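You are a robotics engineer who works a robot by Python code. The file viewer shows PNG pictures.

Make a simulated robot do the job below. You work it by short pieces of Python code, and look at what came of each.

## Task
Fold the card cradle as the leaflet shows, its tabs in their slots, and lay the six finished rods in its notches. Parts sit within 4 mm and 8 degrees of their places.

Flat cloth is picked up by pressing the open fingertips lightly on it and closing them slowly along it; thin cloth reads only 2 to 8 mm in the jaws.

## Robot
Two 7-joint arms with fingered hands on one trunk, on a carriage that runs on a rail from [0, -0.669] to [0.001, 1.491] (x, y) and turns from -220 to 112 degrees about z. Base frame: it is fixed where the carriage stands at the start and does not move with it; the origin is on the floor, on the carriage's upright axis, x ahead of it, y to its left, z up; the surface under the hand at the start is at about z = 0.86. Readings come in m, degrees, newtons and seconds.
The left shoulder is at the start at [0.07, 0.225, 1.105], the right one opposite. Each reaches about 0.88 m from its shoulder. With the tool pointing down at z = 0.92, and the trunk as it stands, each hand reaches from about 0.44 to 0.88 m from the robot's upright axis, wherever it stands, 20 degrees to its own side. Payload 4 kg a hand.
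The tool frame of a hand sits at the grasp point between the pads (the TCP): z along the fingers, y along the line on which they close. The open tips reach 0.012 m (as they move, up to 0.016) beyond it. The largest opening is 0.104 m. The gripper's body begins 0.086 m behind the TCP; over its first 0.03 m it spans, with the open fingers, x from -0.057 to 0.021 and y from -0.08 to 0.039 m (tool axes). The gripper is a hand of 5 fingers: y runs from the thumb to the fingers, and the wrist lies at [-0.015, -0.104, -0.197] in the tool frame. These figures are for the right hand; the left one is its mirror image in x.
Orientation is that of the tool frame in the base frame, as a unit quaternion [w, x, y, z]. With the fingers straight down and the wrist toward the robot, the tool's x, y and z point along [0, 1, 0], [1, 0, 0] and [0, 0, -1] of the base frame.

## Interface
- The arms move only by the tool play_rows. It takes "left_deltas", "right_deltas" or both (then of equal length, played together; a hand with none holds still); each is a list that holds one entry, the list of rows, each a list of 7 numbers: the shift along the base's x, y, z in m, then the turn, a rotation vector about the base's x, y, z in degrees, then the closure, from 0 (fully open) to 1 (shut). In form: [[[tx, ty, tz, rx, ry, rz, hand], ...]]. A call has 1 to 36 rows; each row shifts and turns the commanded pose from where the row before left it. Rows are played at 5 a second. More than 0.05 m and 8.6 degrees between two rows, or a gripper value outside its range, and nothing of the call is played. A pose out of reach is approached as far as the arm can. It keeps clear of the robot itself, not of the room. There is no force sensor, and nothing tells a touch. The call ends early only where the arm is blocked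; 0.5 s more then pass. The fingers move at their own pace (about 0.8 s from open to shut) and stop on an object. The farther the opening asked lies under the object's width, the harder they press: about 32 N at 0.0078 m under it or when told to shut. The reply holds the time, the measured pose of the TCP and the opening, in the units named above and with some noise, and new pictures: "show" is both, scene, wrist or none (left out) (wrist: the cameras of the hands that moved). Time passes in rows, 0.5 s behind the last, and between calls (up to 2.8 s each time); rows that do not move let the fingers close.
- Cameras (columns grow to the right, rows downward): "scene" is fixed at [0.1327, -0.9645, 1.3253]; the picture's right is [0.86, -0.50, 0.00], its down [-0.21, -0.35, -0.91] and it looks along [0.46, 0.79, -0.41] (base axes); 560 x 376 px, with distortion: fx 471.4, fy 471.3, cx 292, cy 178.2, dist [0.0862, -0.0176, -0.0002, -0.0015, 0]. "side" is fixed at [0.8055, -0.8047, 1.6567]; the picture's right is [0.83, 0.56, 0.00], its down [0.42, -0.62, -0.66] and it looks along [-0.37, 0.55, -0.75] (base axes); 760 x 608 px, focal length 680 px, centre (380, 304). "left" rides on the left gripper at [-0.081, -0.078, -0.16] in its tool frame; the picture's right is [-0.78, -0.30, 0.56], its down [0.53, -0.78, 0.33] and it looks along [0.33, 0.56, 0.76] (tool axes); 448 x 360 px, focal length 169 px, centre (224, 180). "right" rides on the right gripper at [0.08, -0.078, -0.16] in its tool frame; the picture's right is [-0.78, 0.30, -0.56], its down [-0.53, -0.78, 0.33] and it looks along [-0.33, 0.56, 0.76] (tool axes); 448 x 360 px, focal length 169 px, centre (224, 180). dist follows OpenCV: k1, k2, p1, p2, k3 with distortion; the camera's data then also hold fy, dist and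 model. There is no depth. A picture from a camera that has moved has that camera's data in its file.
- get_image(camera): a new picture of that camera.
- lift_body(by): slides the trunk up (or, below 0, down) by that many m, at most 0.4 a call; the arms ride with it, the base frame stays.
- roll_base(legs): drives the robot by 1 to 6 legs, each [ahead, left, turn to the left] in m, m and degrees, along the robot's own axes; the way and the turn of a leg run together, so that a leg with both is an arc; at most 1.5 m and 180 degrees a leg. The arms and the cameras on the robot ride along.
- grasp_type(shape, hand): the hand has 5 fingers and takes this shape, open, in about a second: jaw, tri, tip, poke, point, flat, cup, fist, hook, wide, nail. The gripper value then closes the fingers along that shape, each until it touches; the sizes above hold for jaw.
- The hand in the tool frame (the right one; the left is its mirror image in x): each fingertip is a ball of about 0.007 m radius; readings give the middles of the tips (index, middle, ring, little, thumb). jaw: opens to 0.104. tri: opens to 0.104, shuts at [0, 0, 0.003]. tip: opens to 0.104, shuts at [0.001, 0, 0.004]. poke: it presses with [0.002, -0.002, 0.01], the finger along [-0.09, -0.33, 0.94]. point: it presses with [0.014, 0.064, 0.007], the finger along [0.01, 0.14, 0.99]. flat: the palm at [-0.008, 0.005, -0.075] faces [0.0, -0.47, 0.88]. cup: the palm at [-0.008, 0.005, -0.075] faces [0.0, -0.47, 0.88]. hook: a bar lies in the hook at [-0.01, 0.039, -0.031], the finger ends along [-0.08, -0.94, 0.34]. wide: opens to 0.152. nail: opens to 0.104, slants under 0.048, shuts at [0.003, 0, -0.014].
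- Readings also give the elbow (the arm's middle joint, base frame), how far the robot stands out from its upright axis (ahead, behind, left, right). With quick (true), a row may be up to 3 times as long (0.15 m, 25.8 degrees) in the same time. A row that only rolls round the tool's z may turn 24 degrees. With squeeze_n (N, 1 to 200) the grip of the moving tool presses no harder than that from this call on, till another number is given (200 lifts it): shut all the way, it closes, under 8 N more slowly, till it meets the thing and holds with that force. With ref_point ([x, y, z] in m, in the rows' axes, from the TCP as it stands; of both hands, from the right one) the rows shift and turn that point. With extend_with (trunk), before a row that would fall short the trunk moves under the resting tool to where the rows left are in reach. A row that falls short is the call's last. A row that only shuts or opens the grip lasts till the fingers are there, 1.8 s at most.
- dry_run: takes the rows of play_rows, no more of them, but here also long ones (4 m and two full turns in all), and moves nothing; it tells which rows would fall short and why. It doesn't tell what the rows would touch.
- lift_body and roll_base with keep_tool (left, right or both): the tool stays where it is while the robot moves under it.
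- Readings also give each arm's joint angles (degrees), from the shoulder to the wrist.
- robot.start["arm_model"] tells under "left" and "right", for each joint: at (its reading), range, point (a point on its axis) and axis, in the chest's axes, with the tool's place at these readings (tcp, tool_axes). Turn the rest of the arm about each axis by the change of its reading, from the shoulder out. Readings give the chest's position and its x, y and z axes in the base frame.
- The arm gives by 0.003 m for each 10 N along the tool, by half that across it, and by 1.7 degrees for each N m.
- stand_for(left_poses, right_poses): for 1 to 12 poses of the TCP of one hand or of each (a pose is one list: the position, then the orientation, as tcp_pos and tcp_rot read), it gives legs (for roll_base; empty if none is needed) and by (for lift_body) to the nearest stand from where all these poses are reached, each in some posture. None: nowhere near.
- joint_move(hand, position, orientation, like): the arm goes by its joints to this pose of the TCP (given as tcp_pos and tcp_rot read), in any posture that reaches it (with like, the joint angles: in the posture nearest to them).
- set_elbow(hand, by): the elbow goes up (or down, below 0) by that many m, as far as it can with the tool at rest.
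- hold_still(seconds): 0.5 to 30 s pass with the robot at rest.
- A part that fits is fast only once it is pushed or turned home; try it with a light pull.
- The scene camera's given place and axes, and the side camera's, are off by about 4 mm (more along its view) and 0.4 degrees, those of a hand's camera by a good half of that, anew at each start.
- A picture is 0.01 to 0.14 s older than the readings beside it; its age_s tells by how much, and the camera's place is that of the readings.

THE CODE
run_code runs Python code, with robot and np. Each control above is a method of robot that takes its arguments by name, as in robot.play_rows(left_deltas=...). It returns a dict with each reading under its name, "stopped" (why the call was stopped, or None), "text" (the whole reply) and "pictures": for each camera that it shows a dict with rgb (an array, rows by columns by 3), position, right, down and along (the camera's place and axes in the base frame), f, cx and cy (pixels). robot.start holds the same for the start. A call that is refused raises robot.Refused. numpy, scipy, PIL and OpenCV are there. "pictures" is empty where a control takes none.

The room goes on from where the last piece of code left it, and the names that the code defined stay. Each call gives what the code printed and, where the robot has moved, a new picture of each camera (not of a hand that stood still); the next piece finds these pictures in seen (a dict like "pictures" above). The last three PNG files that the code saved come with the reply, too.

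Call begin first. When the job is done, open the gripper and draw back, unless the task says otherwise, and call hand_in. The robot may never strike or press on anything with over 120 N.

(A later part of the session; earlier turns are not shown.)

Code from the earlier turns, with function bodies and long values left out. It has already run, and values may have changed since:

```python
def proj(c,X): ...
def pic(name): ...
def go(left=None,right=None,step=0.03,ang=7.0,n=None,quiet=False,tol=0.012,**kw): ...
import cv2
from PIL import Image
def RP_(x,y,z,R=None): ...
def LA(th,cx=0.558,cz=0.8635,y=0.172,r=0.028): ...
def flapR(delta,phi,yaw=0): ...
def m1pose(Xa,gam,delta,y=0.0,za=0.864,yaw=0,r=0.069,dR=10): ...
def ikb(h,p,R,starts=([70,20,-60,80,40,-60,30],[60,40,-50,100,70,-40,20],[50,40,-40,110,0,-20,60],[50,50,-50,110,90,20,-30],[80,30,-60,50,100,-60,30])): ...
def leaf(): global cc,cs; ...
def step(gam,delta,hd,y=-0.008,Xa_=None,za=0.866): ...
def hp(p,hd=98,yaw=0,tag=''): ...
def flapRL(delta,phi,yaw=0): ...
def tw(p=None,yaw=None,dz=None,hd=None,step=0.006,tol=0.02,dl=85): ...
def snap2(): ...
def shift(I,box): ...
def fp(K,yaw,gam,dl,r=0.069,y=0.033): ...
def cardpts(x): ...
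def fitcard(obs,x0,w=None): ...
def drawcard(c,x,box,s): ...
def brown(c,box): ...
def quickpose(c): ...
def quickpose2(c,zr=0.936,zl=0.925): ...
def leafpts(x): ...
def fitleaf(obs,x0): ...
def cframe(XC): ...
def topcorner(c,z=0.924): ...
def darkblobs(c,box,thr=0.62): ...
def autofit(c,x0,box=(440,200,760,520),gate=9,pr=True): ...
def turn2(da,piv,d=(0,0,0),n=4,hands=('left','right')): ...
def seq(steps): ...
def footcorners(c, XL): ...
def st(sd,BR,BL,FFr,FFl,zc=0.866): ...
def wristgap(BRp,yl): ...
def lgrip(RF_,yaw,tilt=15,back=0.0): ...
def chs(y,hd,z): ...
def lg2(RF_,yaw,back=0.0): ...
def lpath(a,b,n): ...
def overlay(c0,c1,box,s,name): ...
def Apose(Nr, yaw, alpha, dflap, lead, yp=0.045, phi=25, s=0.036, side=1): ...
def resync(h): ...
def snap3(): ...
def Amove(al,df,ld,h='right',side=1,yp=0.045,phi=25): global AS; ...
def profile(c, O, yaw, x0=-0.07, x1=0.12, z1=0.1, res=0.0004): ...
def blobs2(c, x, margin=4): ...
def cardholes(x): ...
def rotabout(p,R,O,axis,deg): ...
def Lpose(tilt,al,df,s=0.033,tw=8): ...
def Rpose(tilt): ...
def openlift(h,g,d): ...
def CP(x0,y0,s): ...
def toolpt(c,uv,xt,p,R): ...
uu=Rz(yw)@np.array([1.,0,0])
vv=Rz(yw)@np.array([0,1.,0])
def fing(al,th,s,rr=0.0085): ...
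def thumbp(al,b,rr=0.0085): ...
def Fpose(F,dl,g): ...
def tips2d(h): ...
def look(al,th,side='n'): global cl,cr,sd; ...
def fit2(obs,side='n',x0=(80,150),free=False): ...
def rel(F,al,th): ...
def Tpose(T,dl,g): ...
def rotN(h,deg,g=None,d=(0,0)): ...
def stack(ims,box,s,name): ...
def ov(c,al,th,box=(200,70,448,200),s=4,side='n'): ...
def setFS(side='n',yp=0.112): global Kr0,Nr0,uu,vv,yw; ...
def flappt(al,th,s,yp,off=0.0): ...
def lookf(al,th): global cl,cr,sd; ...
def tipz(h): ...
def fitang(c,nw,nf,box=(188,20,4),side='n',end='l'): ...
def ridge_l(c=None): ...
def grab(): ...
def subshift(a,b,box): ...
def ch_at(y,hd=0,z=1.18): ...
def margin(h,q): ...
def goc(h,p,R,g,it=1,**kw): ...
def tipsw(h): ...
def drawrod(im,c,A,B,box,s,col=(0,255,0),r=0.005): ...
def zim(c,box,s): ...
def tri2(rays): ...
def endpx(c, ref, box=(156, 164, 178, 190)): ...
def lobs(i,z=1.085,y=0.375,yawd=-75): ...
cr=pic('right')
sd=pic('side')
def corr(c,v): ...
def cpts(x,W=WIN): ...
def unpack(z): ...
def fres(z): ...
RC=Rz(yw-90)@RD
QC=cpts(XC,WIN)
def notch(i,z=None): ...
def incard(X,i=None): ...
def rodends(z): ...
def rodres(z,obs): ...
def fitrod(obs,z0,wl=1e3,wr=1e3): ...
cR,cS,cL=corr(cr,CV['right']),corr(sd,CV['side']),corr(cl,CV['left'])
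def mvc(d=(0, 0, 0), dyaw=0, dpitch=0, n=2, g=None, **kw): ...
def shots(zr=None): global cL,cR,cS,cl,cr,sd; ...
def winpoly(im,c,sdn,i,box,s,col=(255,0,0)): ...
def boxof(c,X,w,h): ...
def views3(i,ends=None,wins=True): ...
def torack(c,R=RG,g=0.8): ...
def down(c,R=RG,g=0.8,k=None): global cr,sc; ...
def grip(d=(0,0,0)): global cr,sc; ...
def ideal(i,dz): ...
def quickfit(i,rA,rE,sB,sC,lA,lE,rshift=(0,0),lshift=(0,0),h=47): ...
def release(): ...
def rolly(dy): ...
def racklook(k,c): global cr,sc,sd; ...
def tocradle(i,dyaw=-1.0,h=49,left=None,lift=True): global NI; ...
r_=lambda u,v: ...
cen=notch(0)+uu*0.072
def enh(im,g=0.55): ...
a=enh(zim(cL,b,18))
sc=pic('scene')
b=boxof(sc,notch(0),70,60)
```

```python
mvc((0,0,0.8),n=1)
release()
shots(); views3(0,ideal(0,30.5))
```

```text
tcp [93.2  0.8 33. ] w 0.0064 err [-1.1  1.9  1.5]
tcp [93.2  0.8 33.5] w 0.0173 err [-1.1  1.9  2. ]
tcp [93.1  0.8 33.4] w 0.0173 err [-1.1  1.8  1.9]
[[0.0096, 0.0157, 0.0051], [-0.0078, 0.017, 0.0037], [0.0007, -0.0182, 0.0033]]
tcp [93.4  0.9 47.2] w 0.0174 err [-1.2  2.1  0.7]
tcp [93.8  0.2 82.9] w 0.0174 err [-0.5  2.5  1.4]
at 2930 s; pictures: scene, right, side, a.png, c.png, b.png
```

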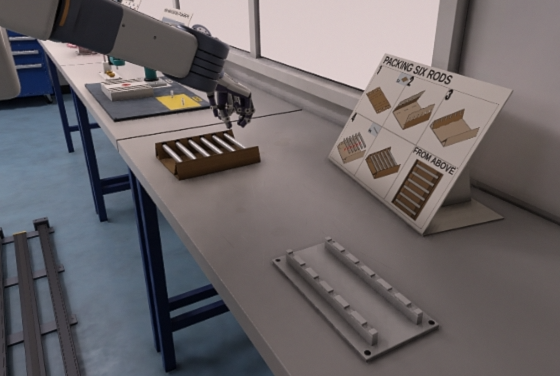

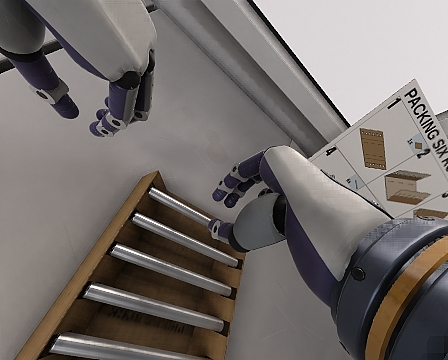

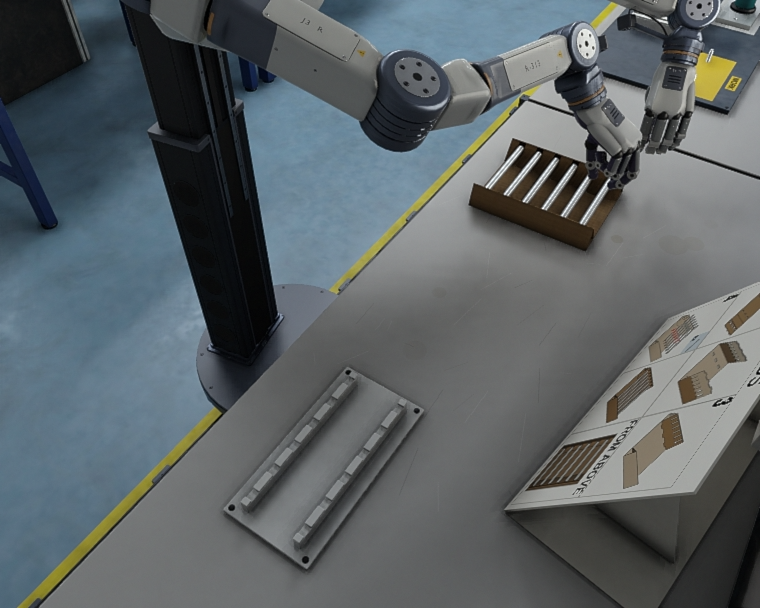

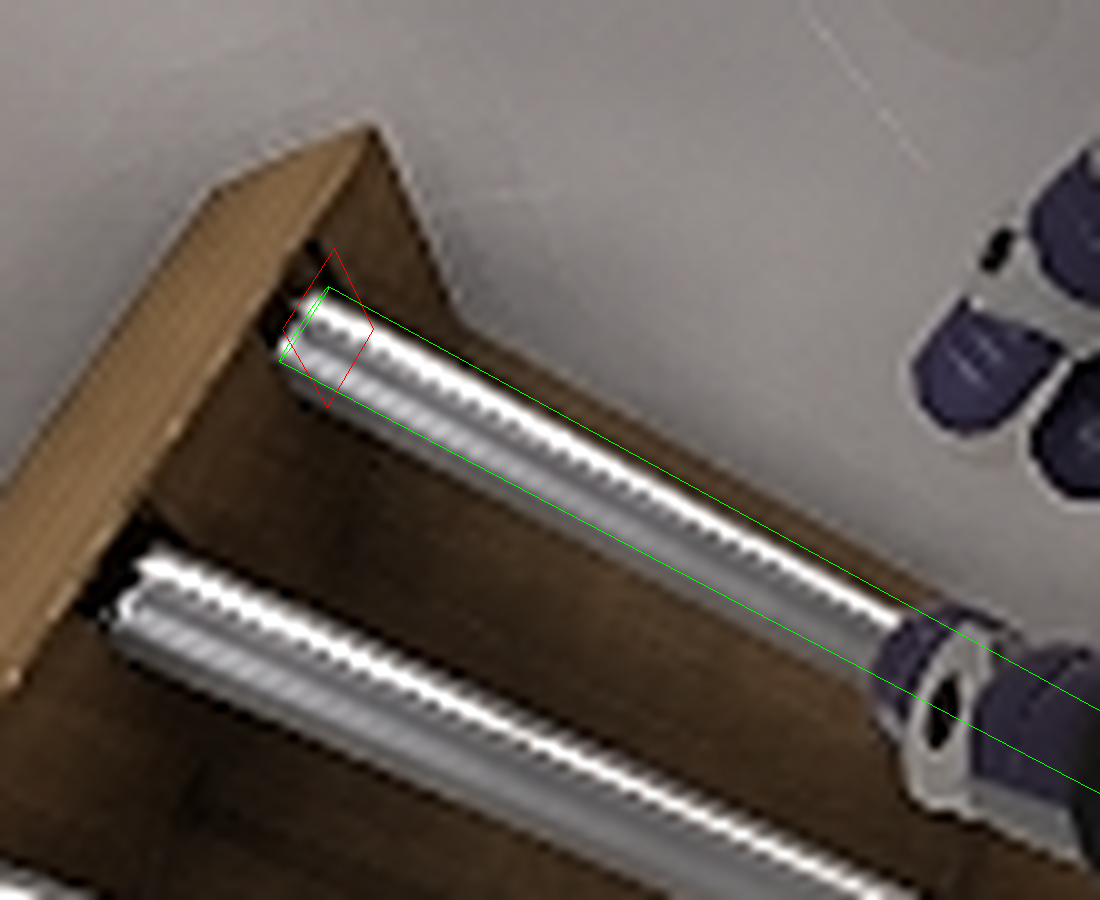

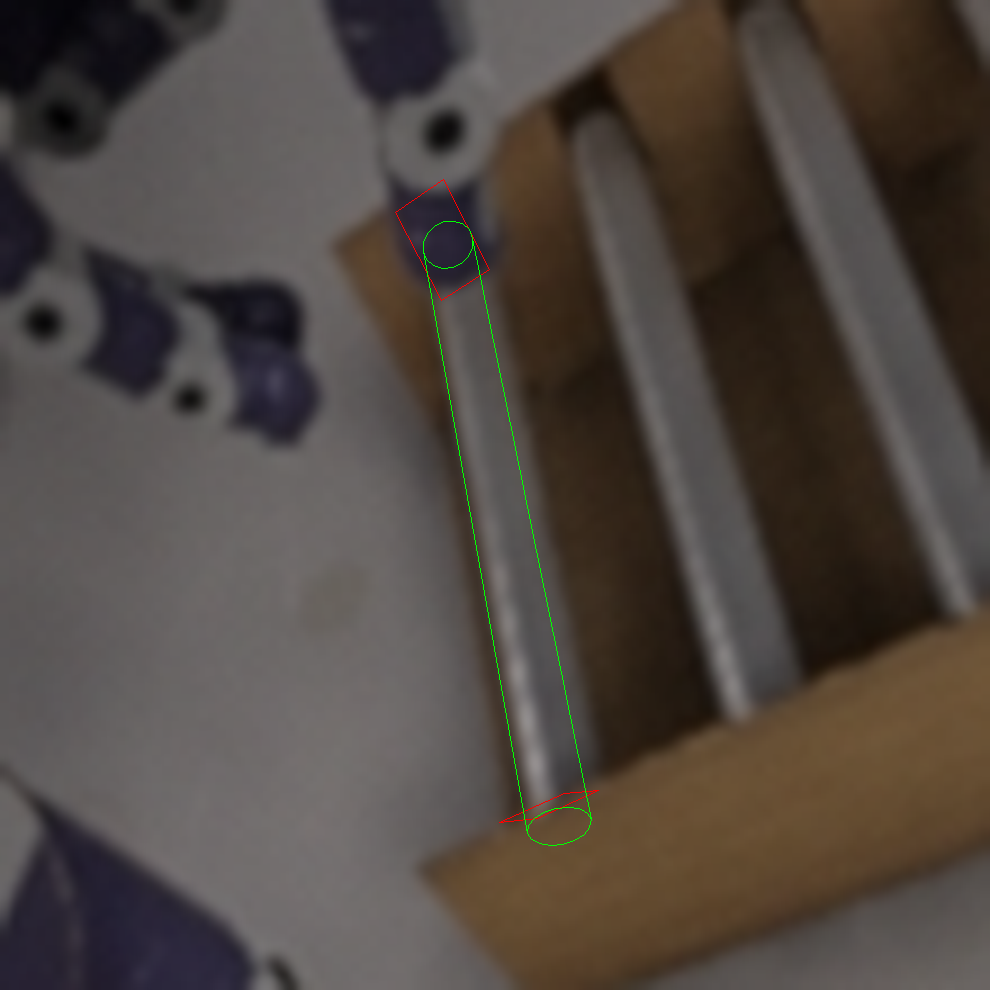

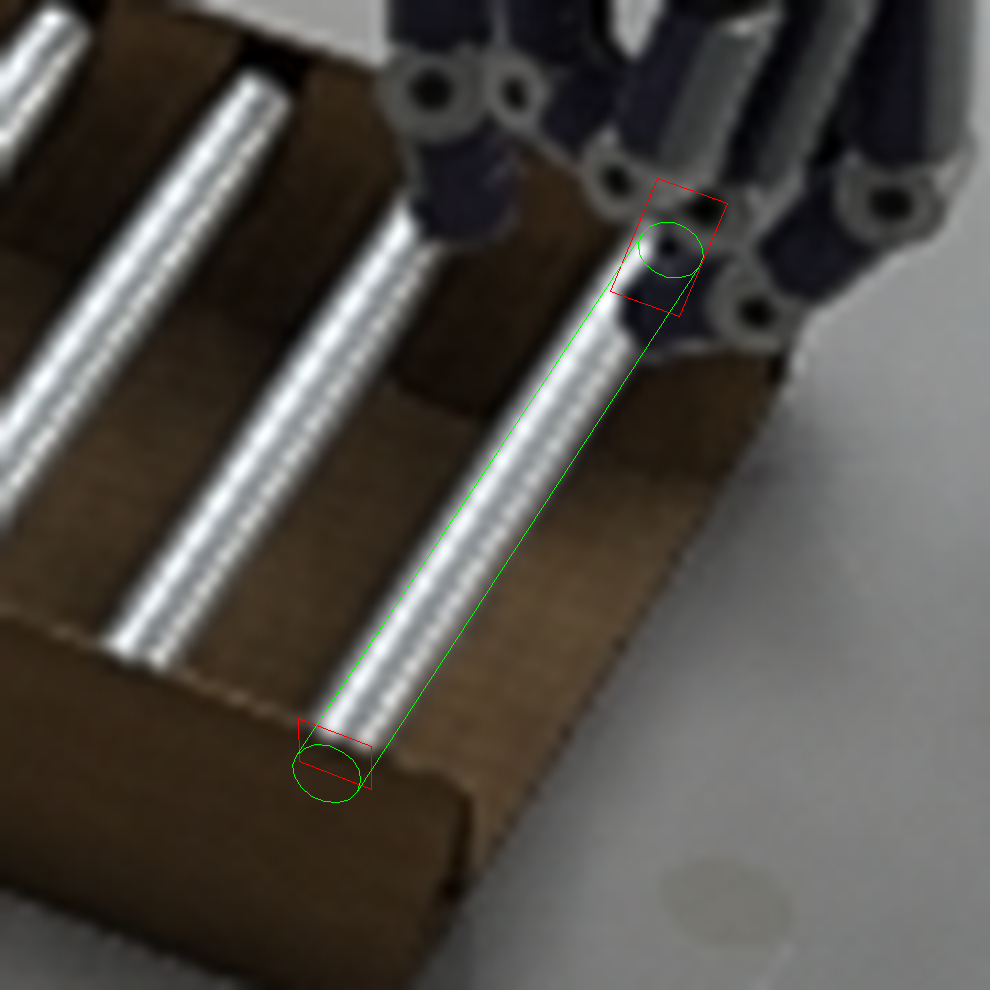

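```python
go(right=((0.61,0.157,0.965),RC,0.82),quiet=True)
goc('right',(0.60,0.070,0.950),RC,0.82,step=0.02)
shots()
print(cr['position'])
cen=(notch(2)+notch(3))/2
b=boxof(cR,cen,260,260); Image.fromarray(enh(zim(cR,b,5),0.7)).save('a.png')
b=boxof(cS,cen,190,150); Image.fromarray(enh(zim(cS,b,6),0.7)).save('b.png')
b=boxof(cL,cen,220,200); Image.fromarray(enh(zim(cL,b,5),0.7)).save('c.png')
```

```text
at [0.5999 0.069  0.9502] err [-0.1 -1.   0.2] rot err [-0.2 -0.   0.1] w 0.0174
[0.5204 0.1489 1.1097]
at 2933 s; pictures: scene, right, side, a.png, b.png, c.png
```

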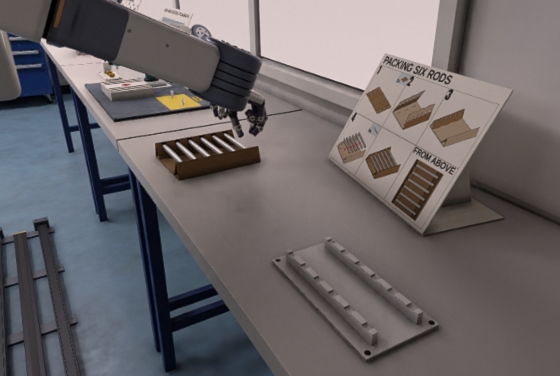

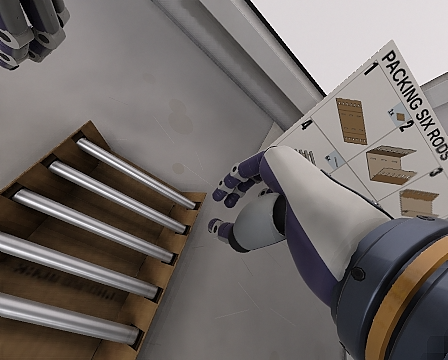

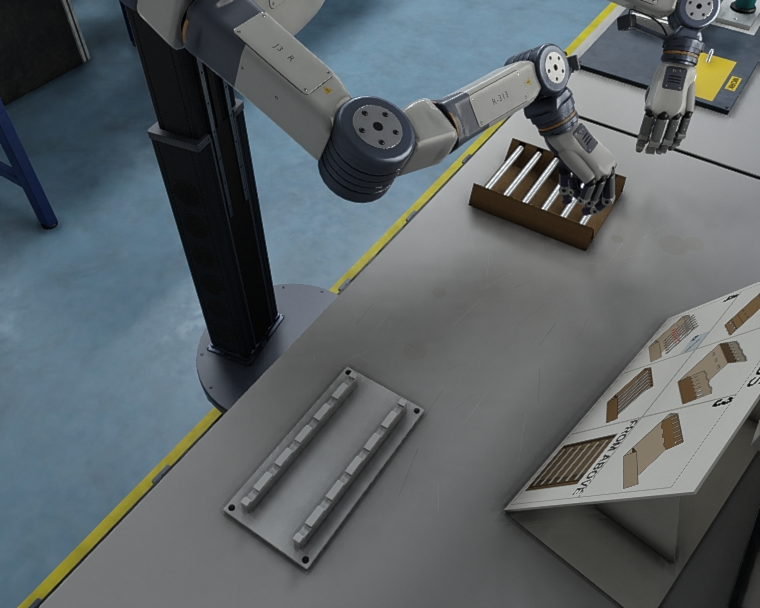

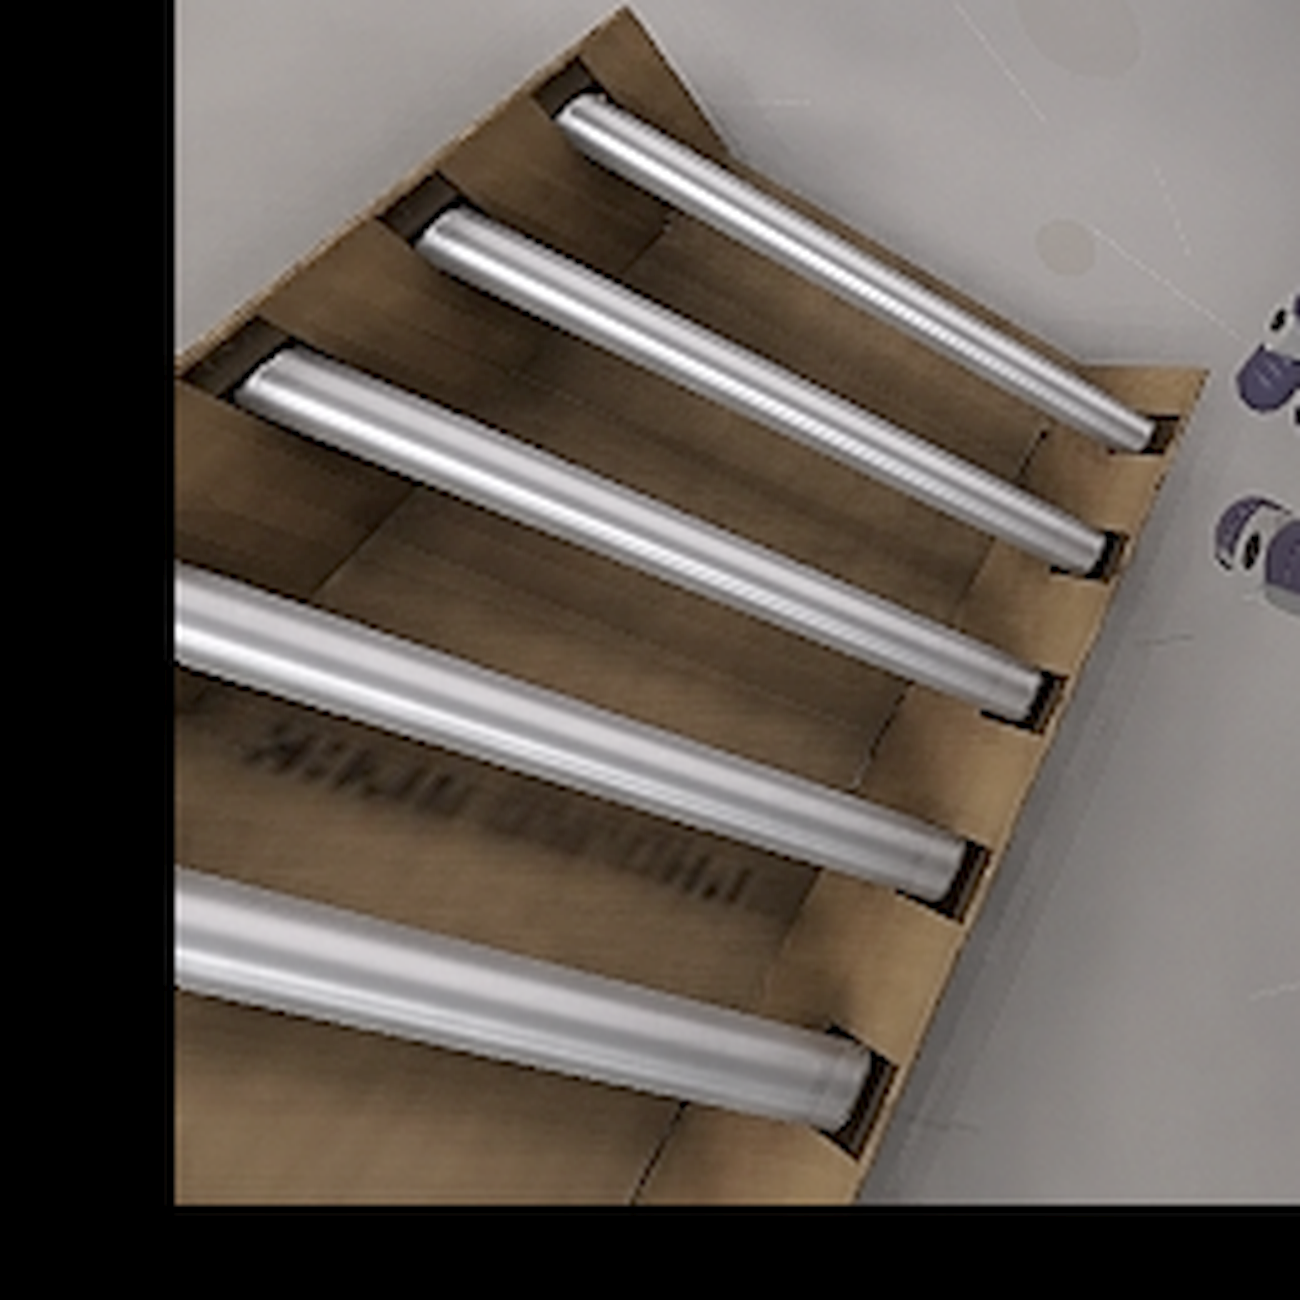

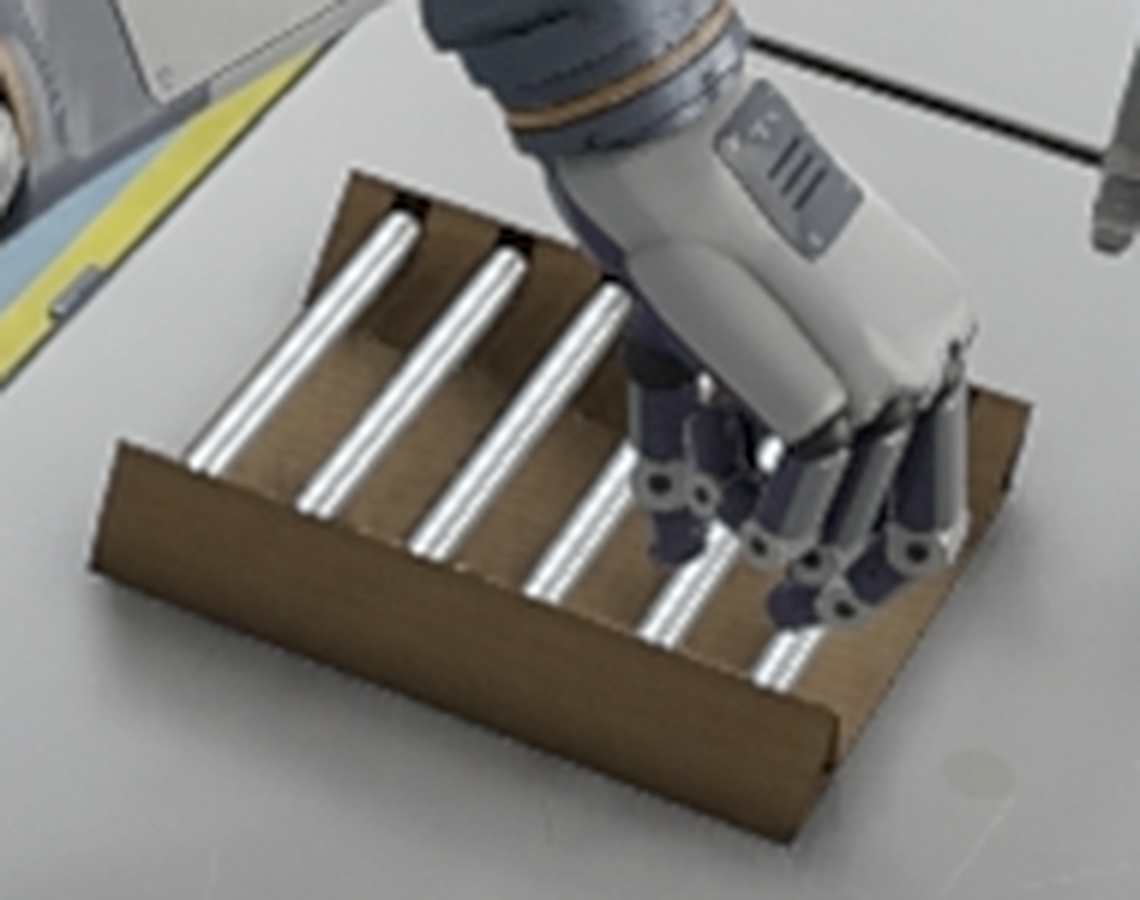

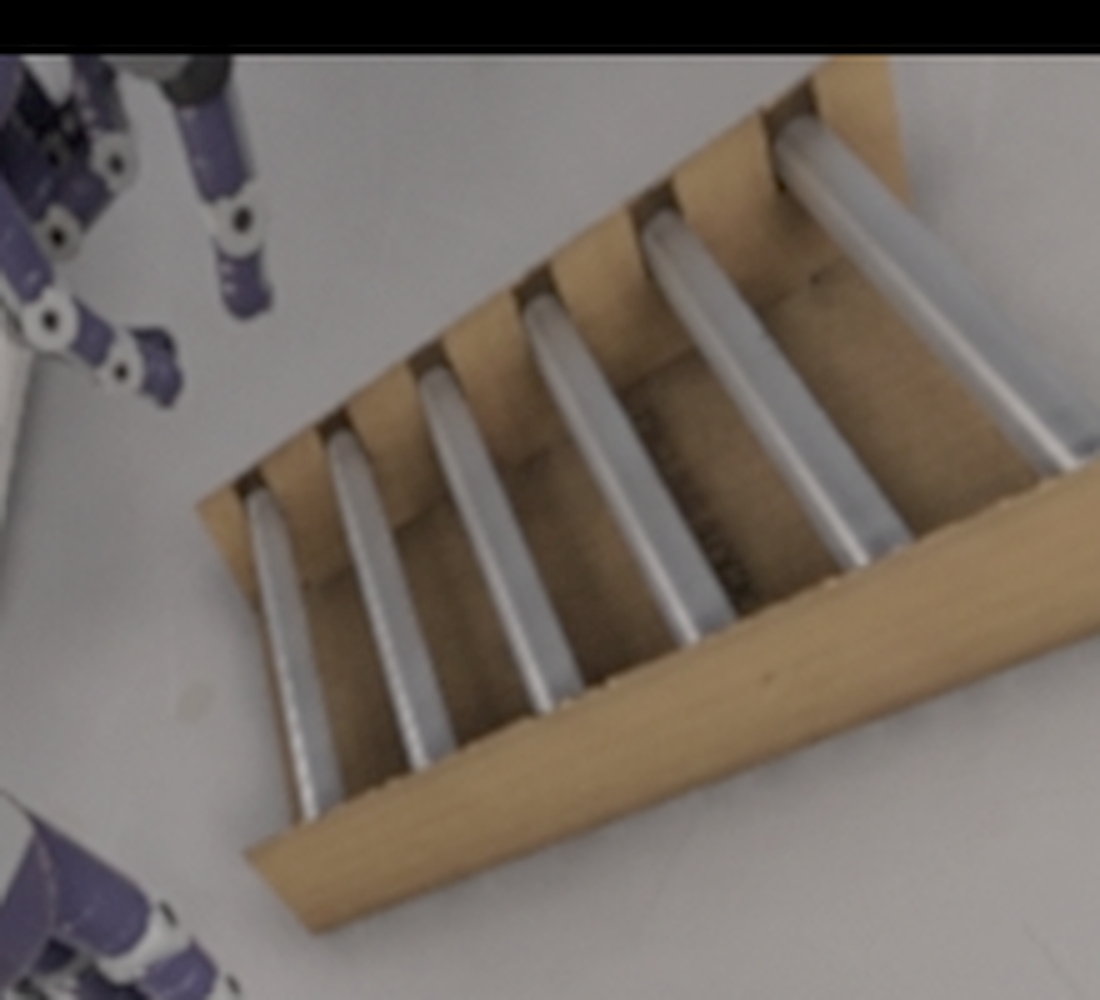

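```python
cA=cR
goc('right',(0.50,0.078,0.950),RC,0.82,step=0.02)
shots(); cB=cR; print(cr['position'])
def rect(c,zmm,s=5,ur=(-10,195),vr=(-125,125)):
    o=(notch(2)+notch(3))/2; o=o.copy(); u0=incard(o,2)[0]
    o[2]=QC['Nr'][2]+zmm/1000
    U=np.arange(ur[0],ur[1],1/s); V=np.arange(vr[0],vr[1],1/s)
    UU,VV=np.meshgrid(U,V)
    X=o+((UU-u0)[...,None]*uu+VV[...,None]*vv)/1000
    d=X-np.array(c['position'])
    xr=d@np.array(c['right']); yd=d@np.array(c['down']); za=d@np.array(c['along'])
    mx=(c['cx']+c['f']*xr/za).astype(np.float32); my=(c['cy']+c['f']*yd/za).astype(np.float32)
    p=proj(c,X[100,100]); print('check',p,mx[100,100],my[100,100])
    return cv2.remap(c['rgb'],mx+np.float32(p[0]-mx[100,100]),my+np.float32(p[1]-my[100,100]),cv2.INTER_CUBIC)
Image.fromarray(enh(rect(cA,36),0.75)).save('a.png'); Image.fromarray(enh(rect(cB,36),0.75)).save('b.png')
print(incard(np.array(cA['position']),2),incard(np.array(cB['position']),2))
```

```text
at [0.4991 0.08   0.9505] err [-0.9  2.   0.5] rot err [-0.2  0.1  0.1] w 0.0174
[0.4221 0.1583 1.111 ]
check [204.47265467 197.54718859] 204.46216 197.54675
check [228.54898326 154.95413586] 228.54552 154.94514
[ 83.9  21.3 246.1] [ 95.7 119.4 247.4]
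at 2935 s; pictures: scene, right, side, a.png, b.png
```

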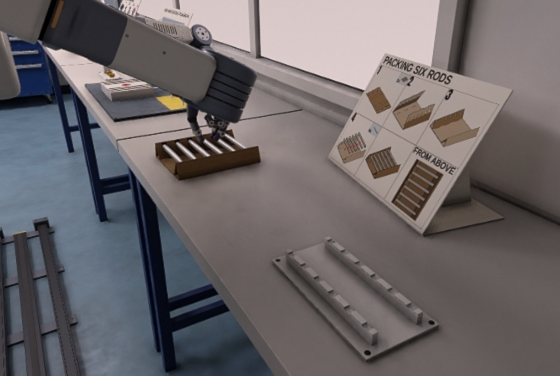

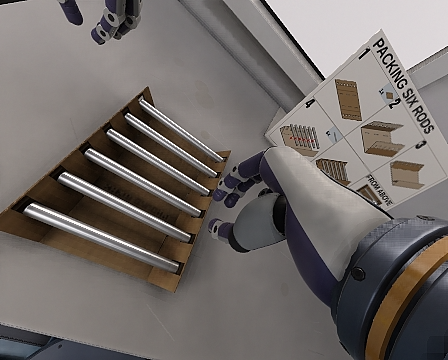

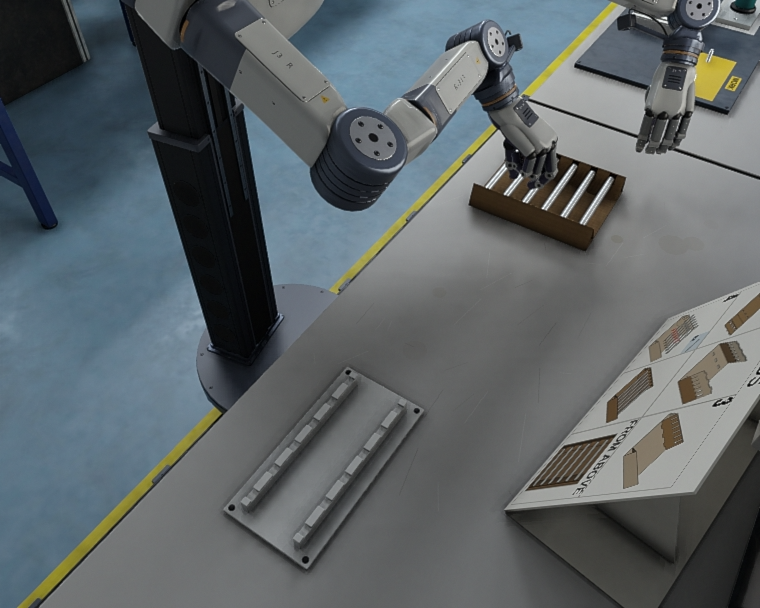

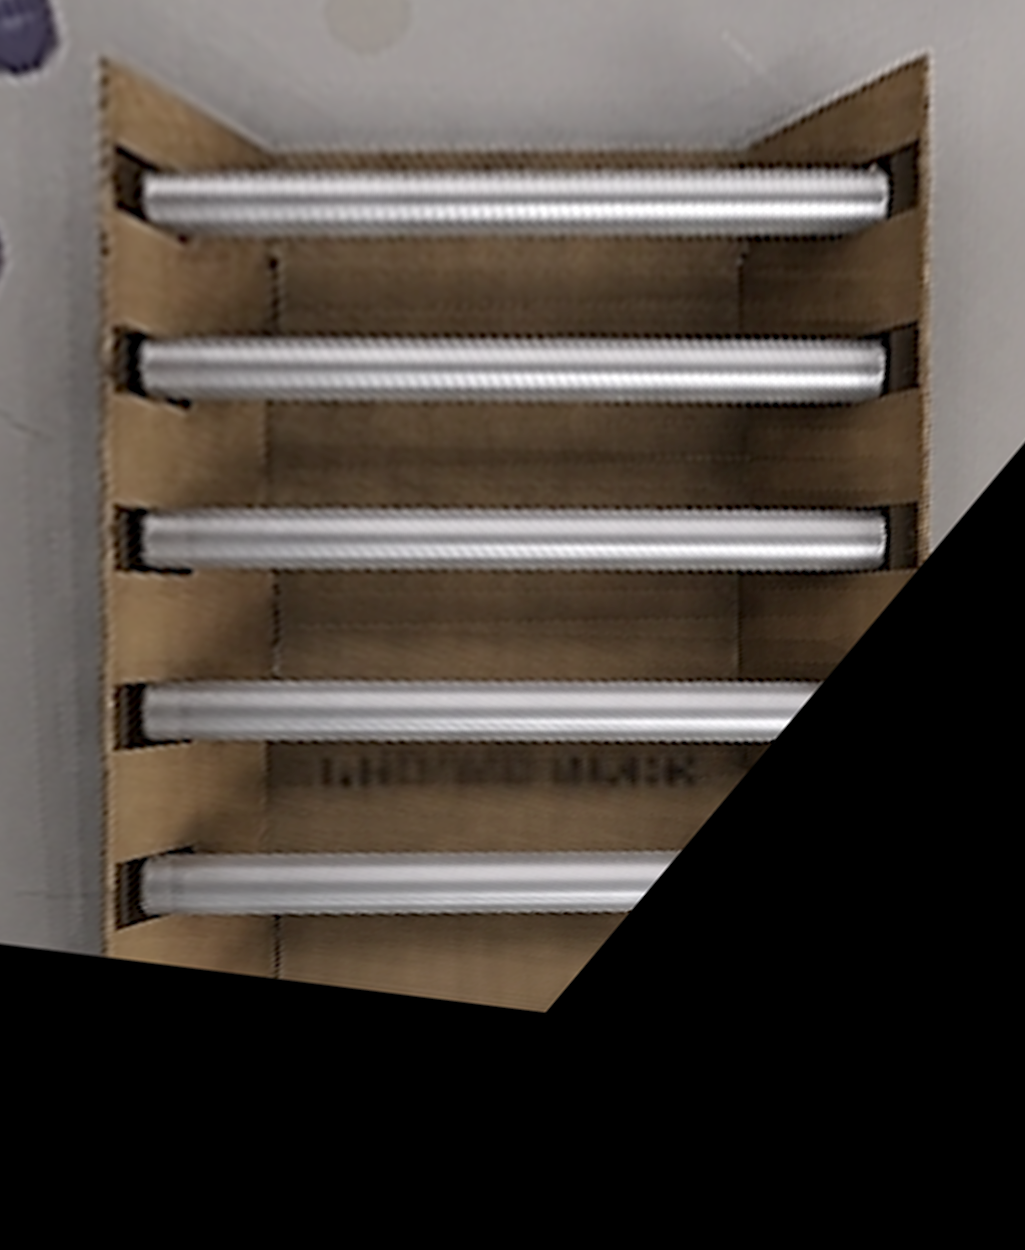

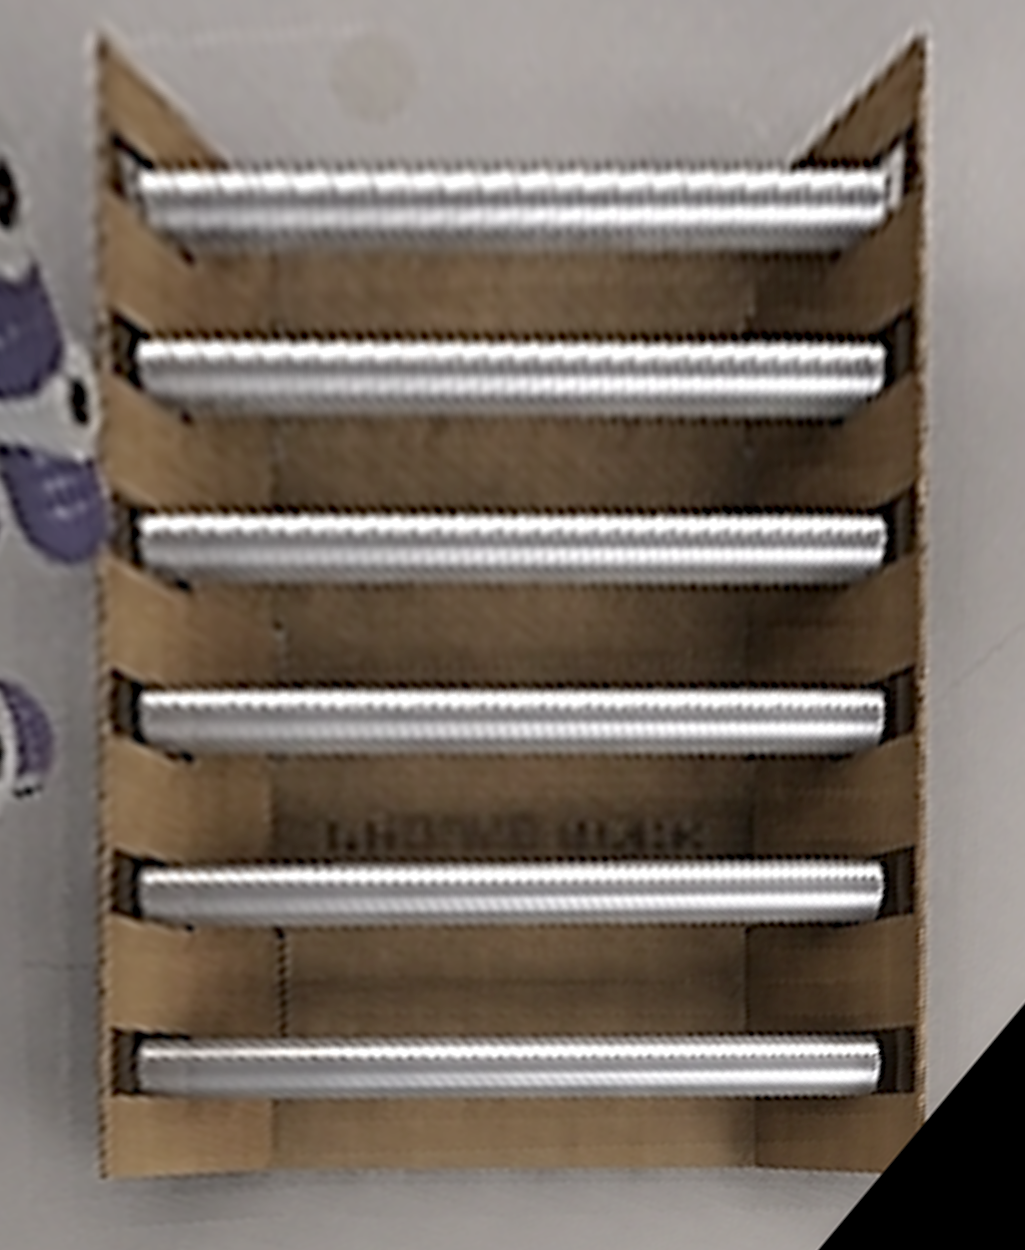

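```python
goc('right',(0.37,0.078,0.935),RC,0.82,step=0.02)
shots(); print(cr['position'])
cen=notch(4)
b=boxof(cR,cen,230,200); Image.fromarray(enh(zim(cR,b,5),0.6)).save('a.png')
st=robot.start['pictures']; print(st.keys())
sc=pic('scene')
A=np.vstack([st['scene']['rgb'],sc['rgb']]); Image.fromarray(cv2.resize(A,None,fx=1.7,fy=1.7,interpolation=cv2.INTER_CUBIC)).save('b.png')
if 'side' in st:
    Bm=(0.5*st['side']['rgb']+0.5*sd['rgb']).astype(np.uint8); Image.fromarray(cv2.resize(Bm,None,fx=1.6,fy=1.6,interpolation=cv2.INTER_CUBIC)).save('c.png')
```

```text
at [0.3701 0.0785 0.9339] err [ 0.1  0.5 -1.1] rot err [-0.2  0.1  0.1] w 0.0174
[0.2901 0.1579 1.0928]
dict_keys(['scene', 'right', 'left', 'side'])
at 2937 s; pictures: scene, right, side, a.png, b.png, c.png
```

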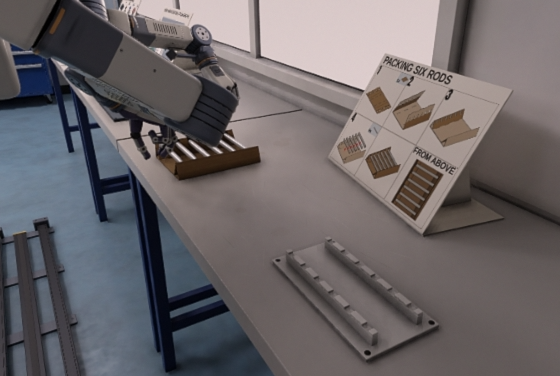

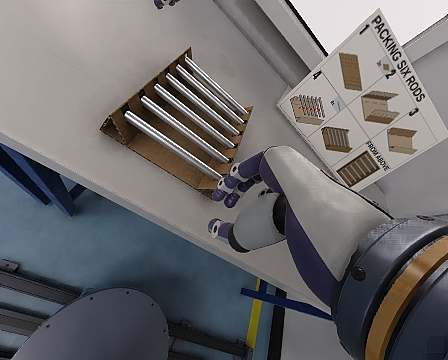

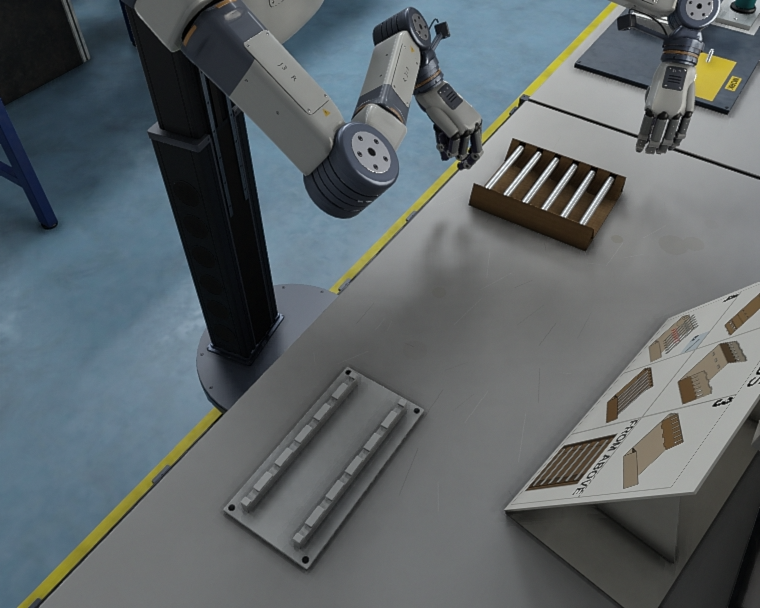

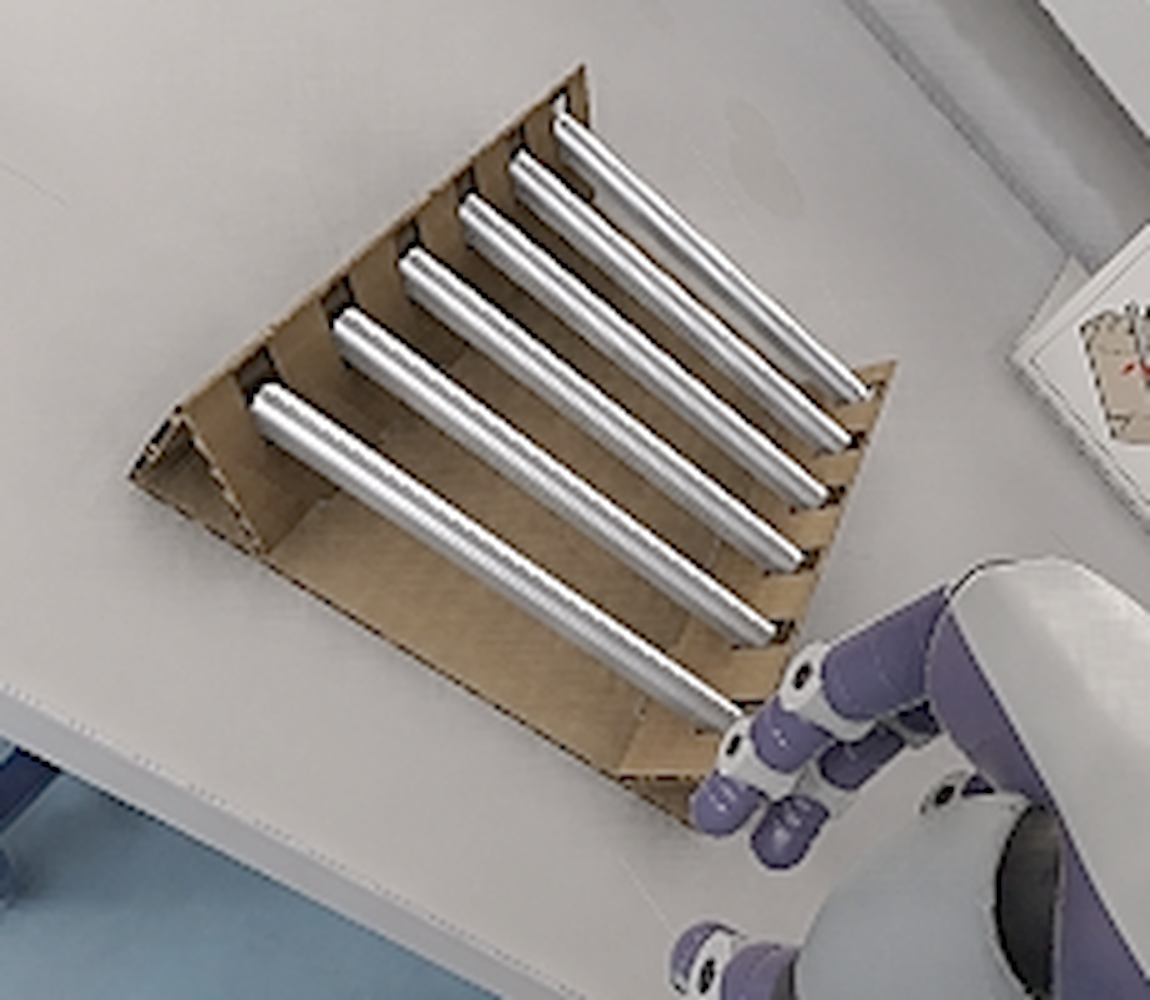

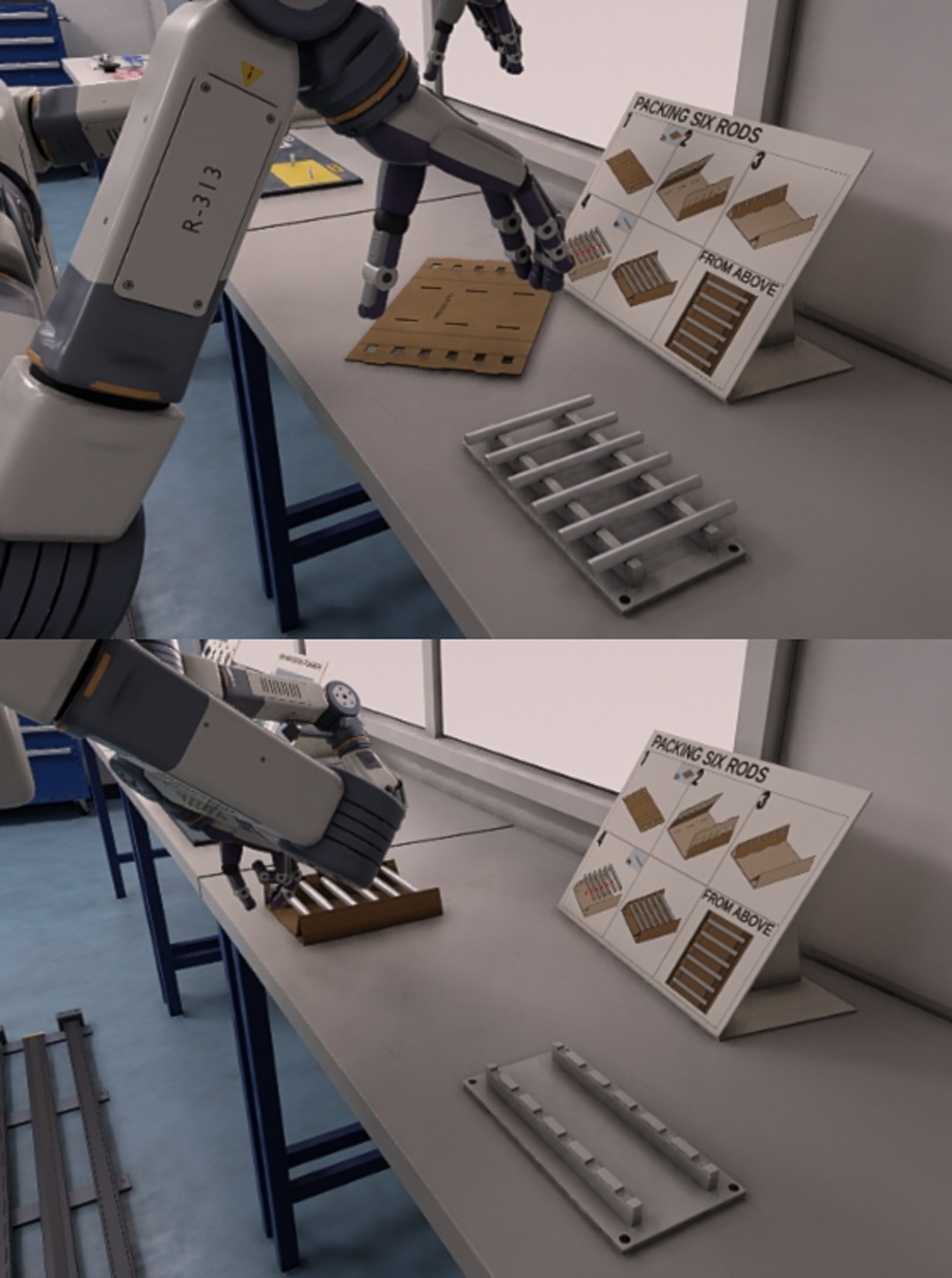

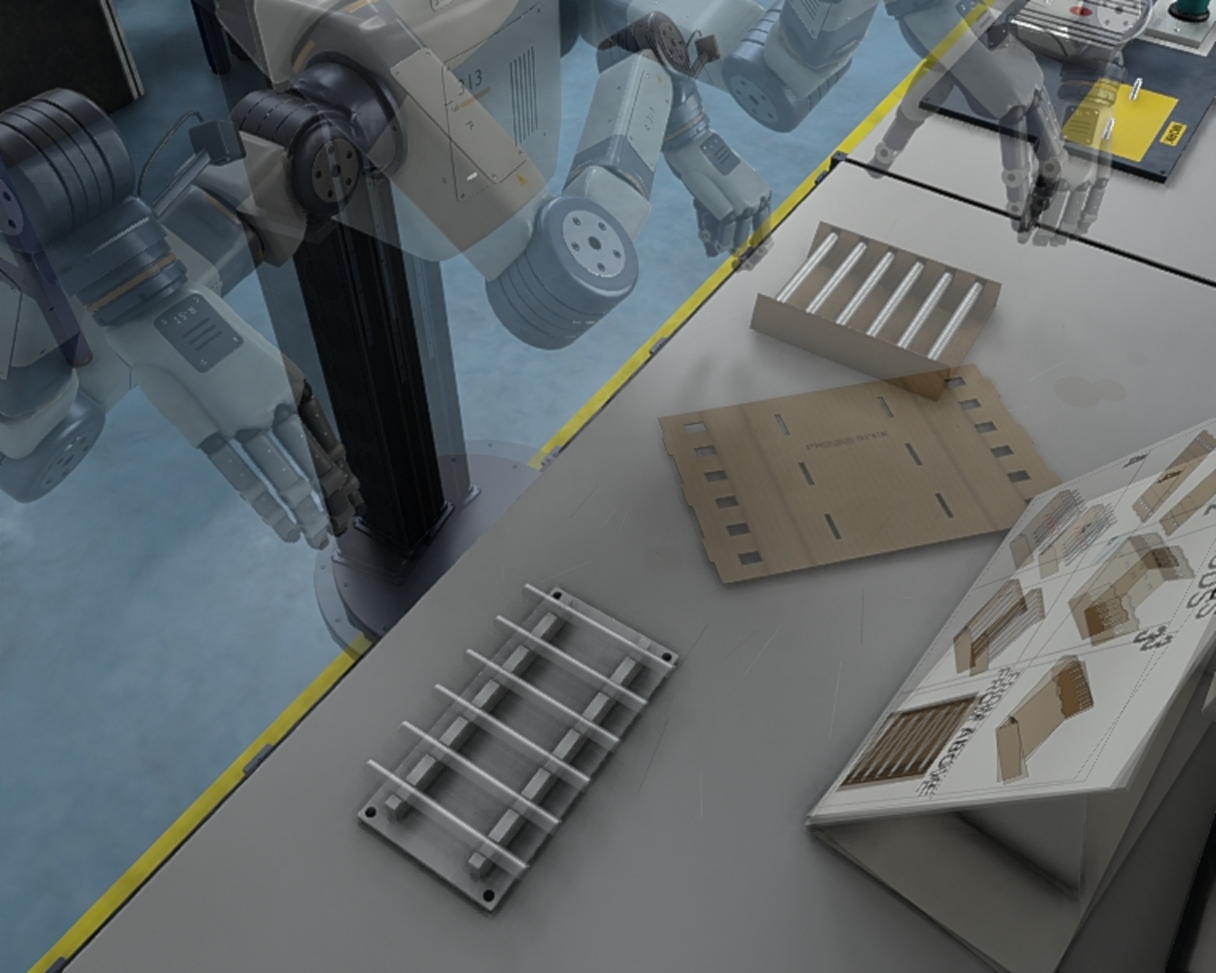

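```python
goc('right',(0.355,0.0,0.915),RC,0.82,step=0.02)
shots(); print(cr['position'])
cen=notch(4); cen[2]=0.875
b=boxof(cR,cen,200,170); im=enh(zim(cR,b,6),0.6); Image.fromarray(im).save('a.png')
X=notch(5)-uu*0.065; X[2]=0.875
b=boxof(cR,X,80,80); im=enh(zim(cR,b,13),0.6); Image.fromarray(im).save('b.png')
b=boxof(cS,(notch(2)+notch(3))/2,190,150); im=enh(zim(cS,b,6),0.7)
Image.fromarray(im).save('c.png')
```

```text
at [ 0.3561 -0.0002  0.9155] err [ 1.1 -0.2  0.5] rot err [-0.1  0.1  0.1] w 0.0174
[0.2761 0.0784 1.0748]
at 2939 s; pictures: scene, right, side, a.png, b.png, c.png
```

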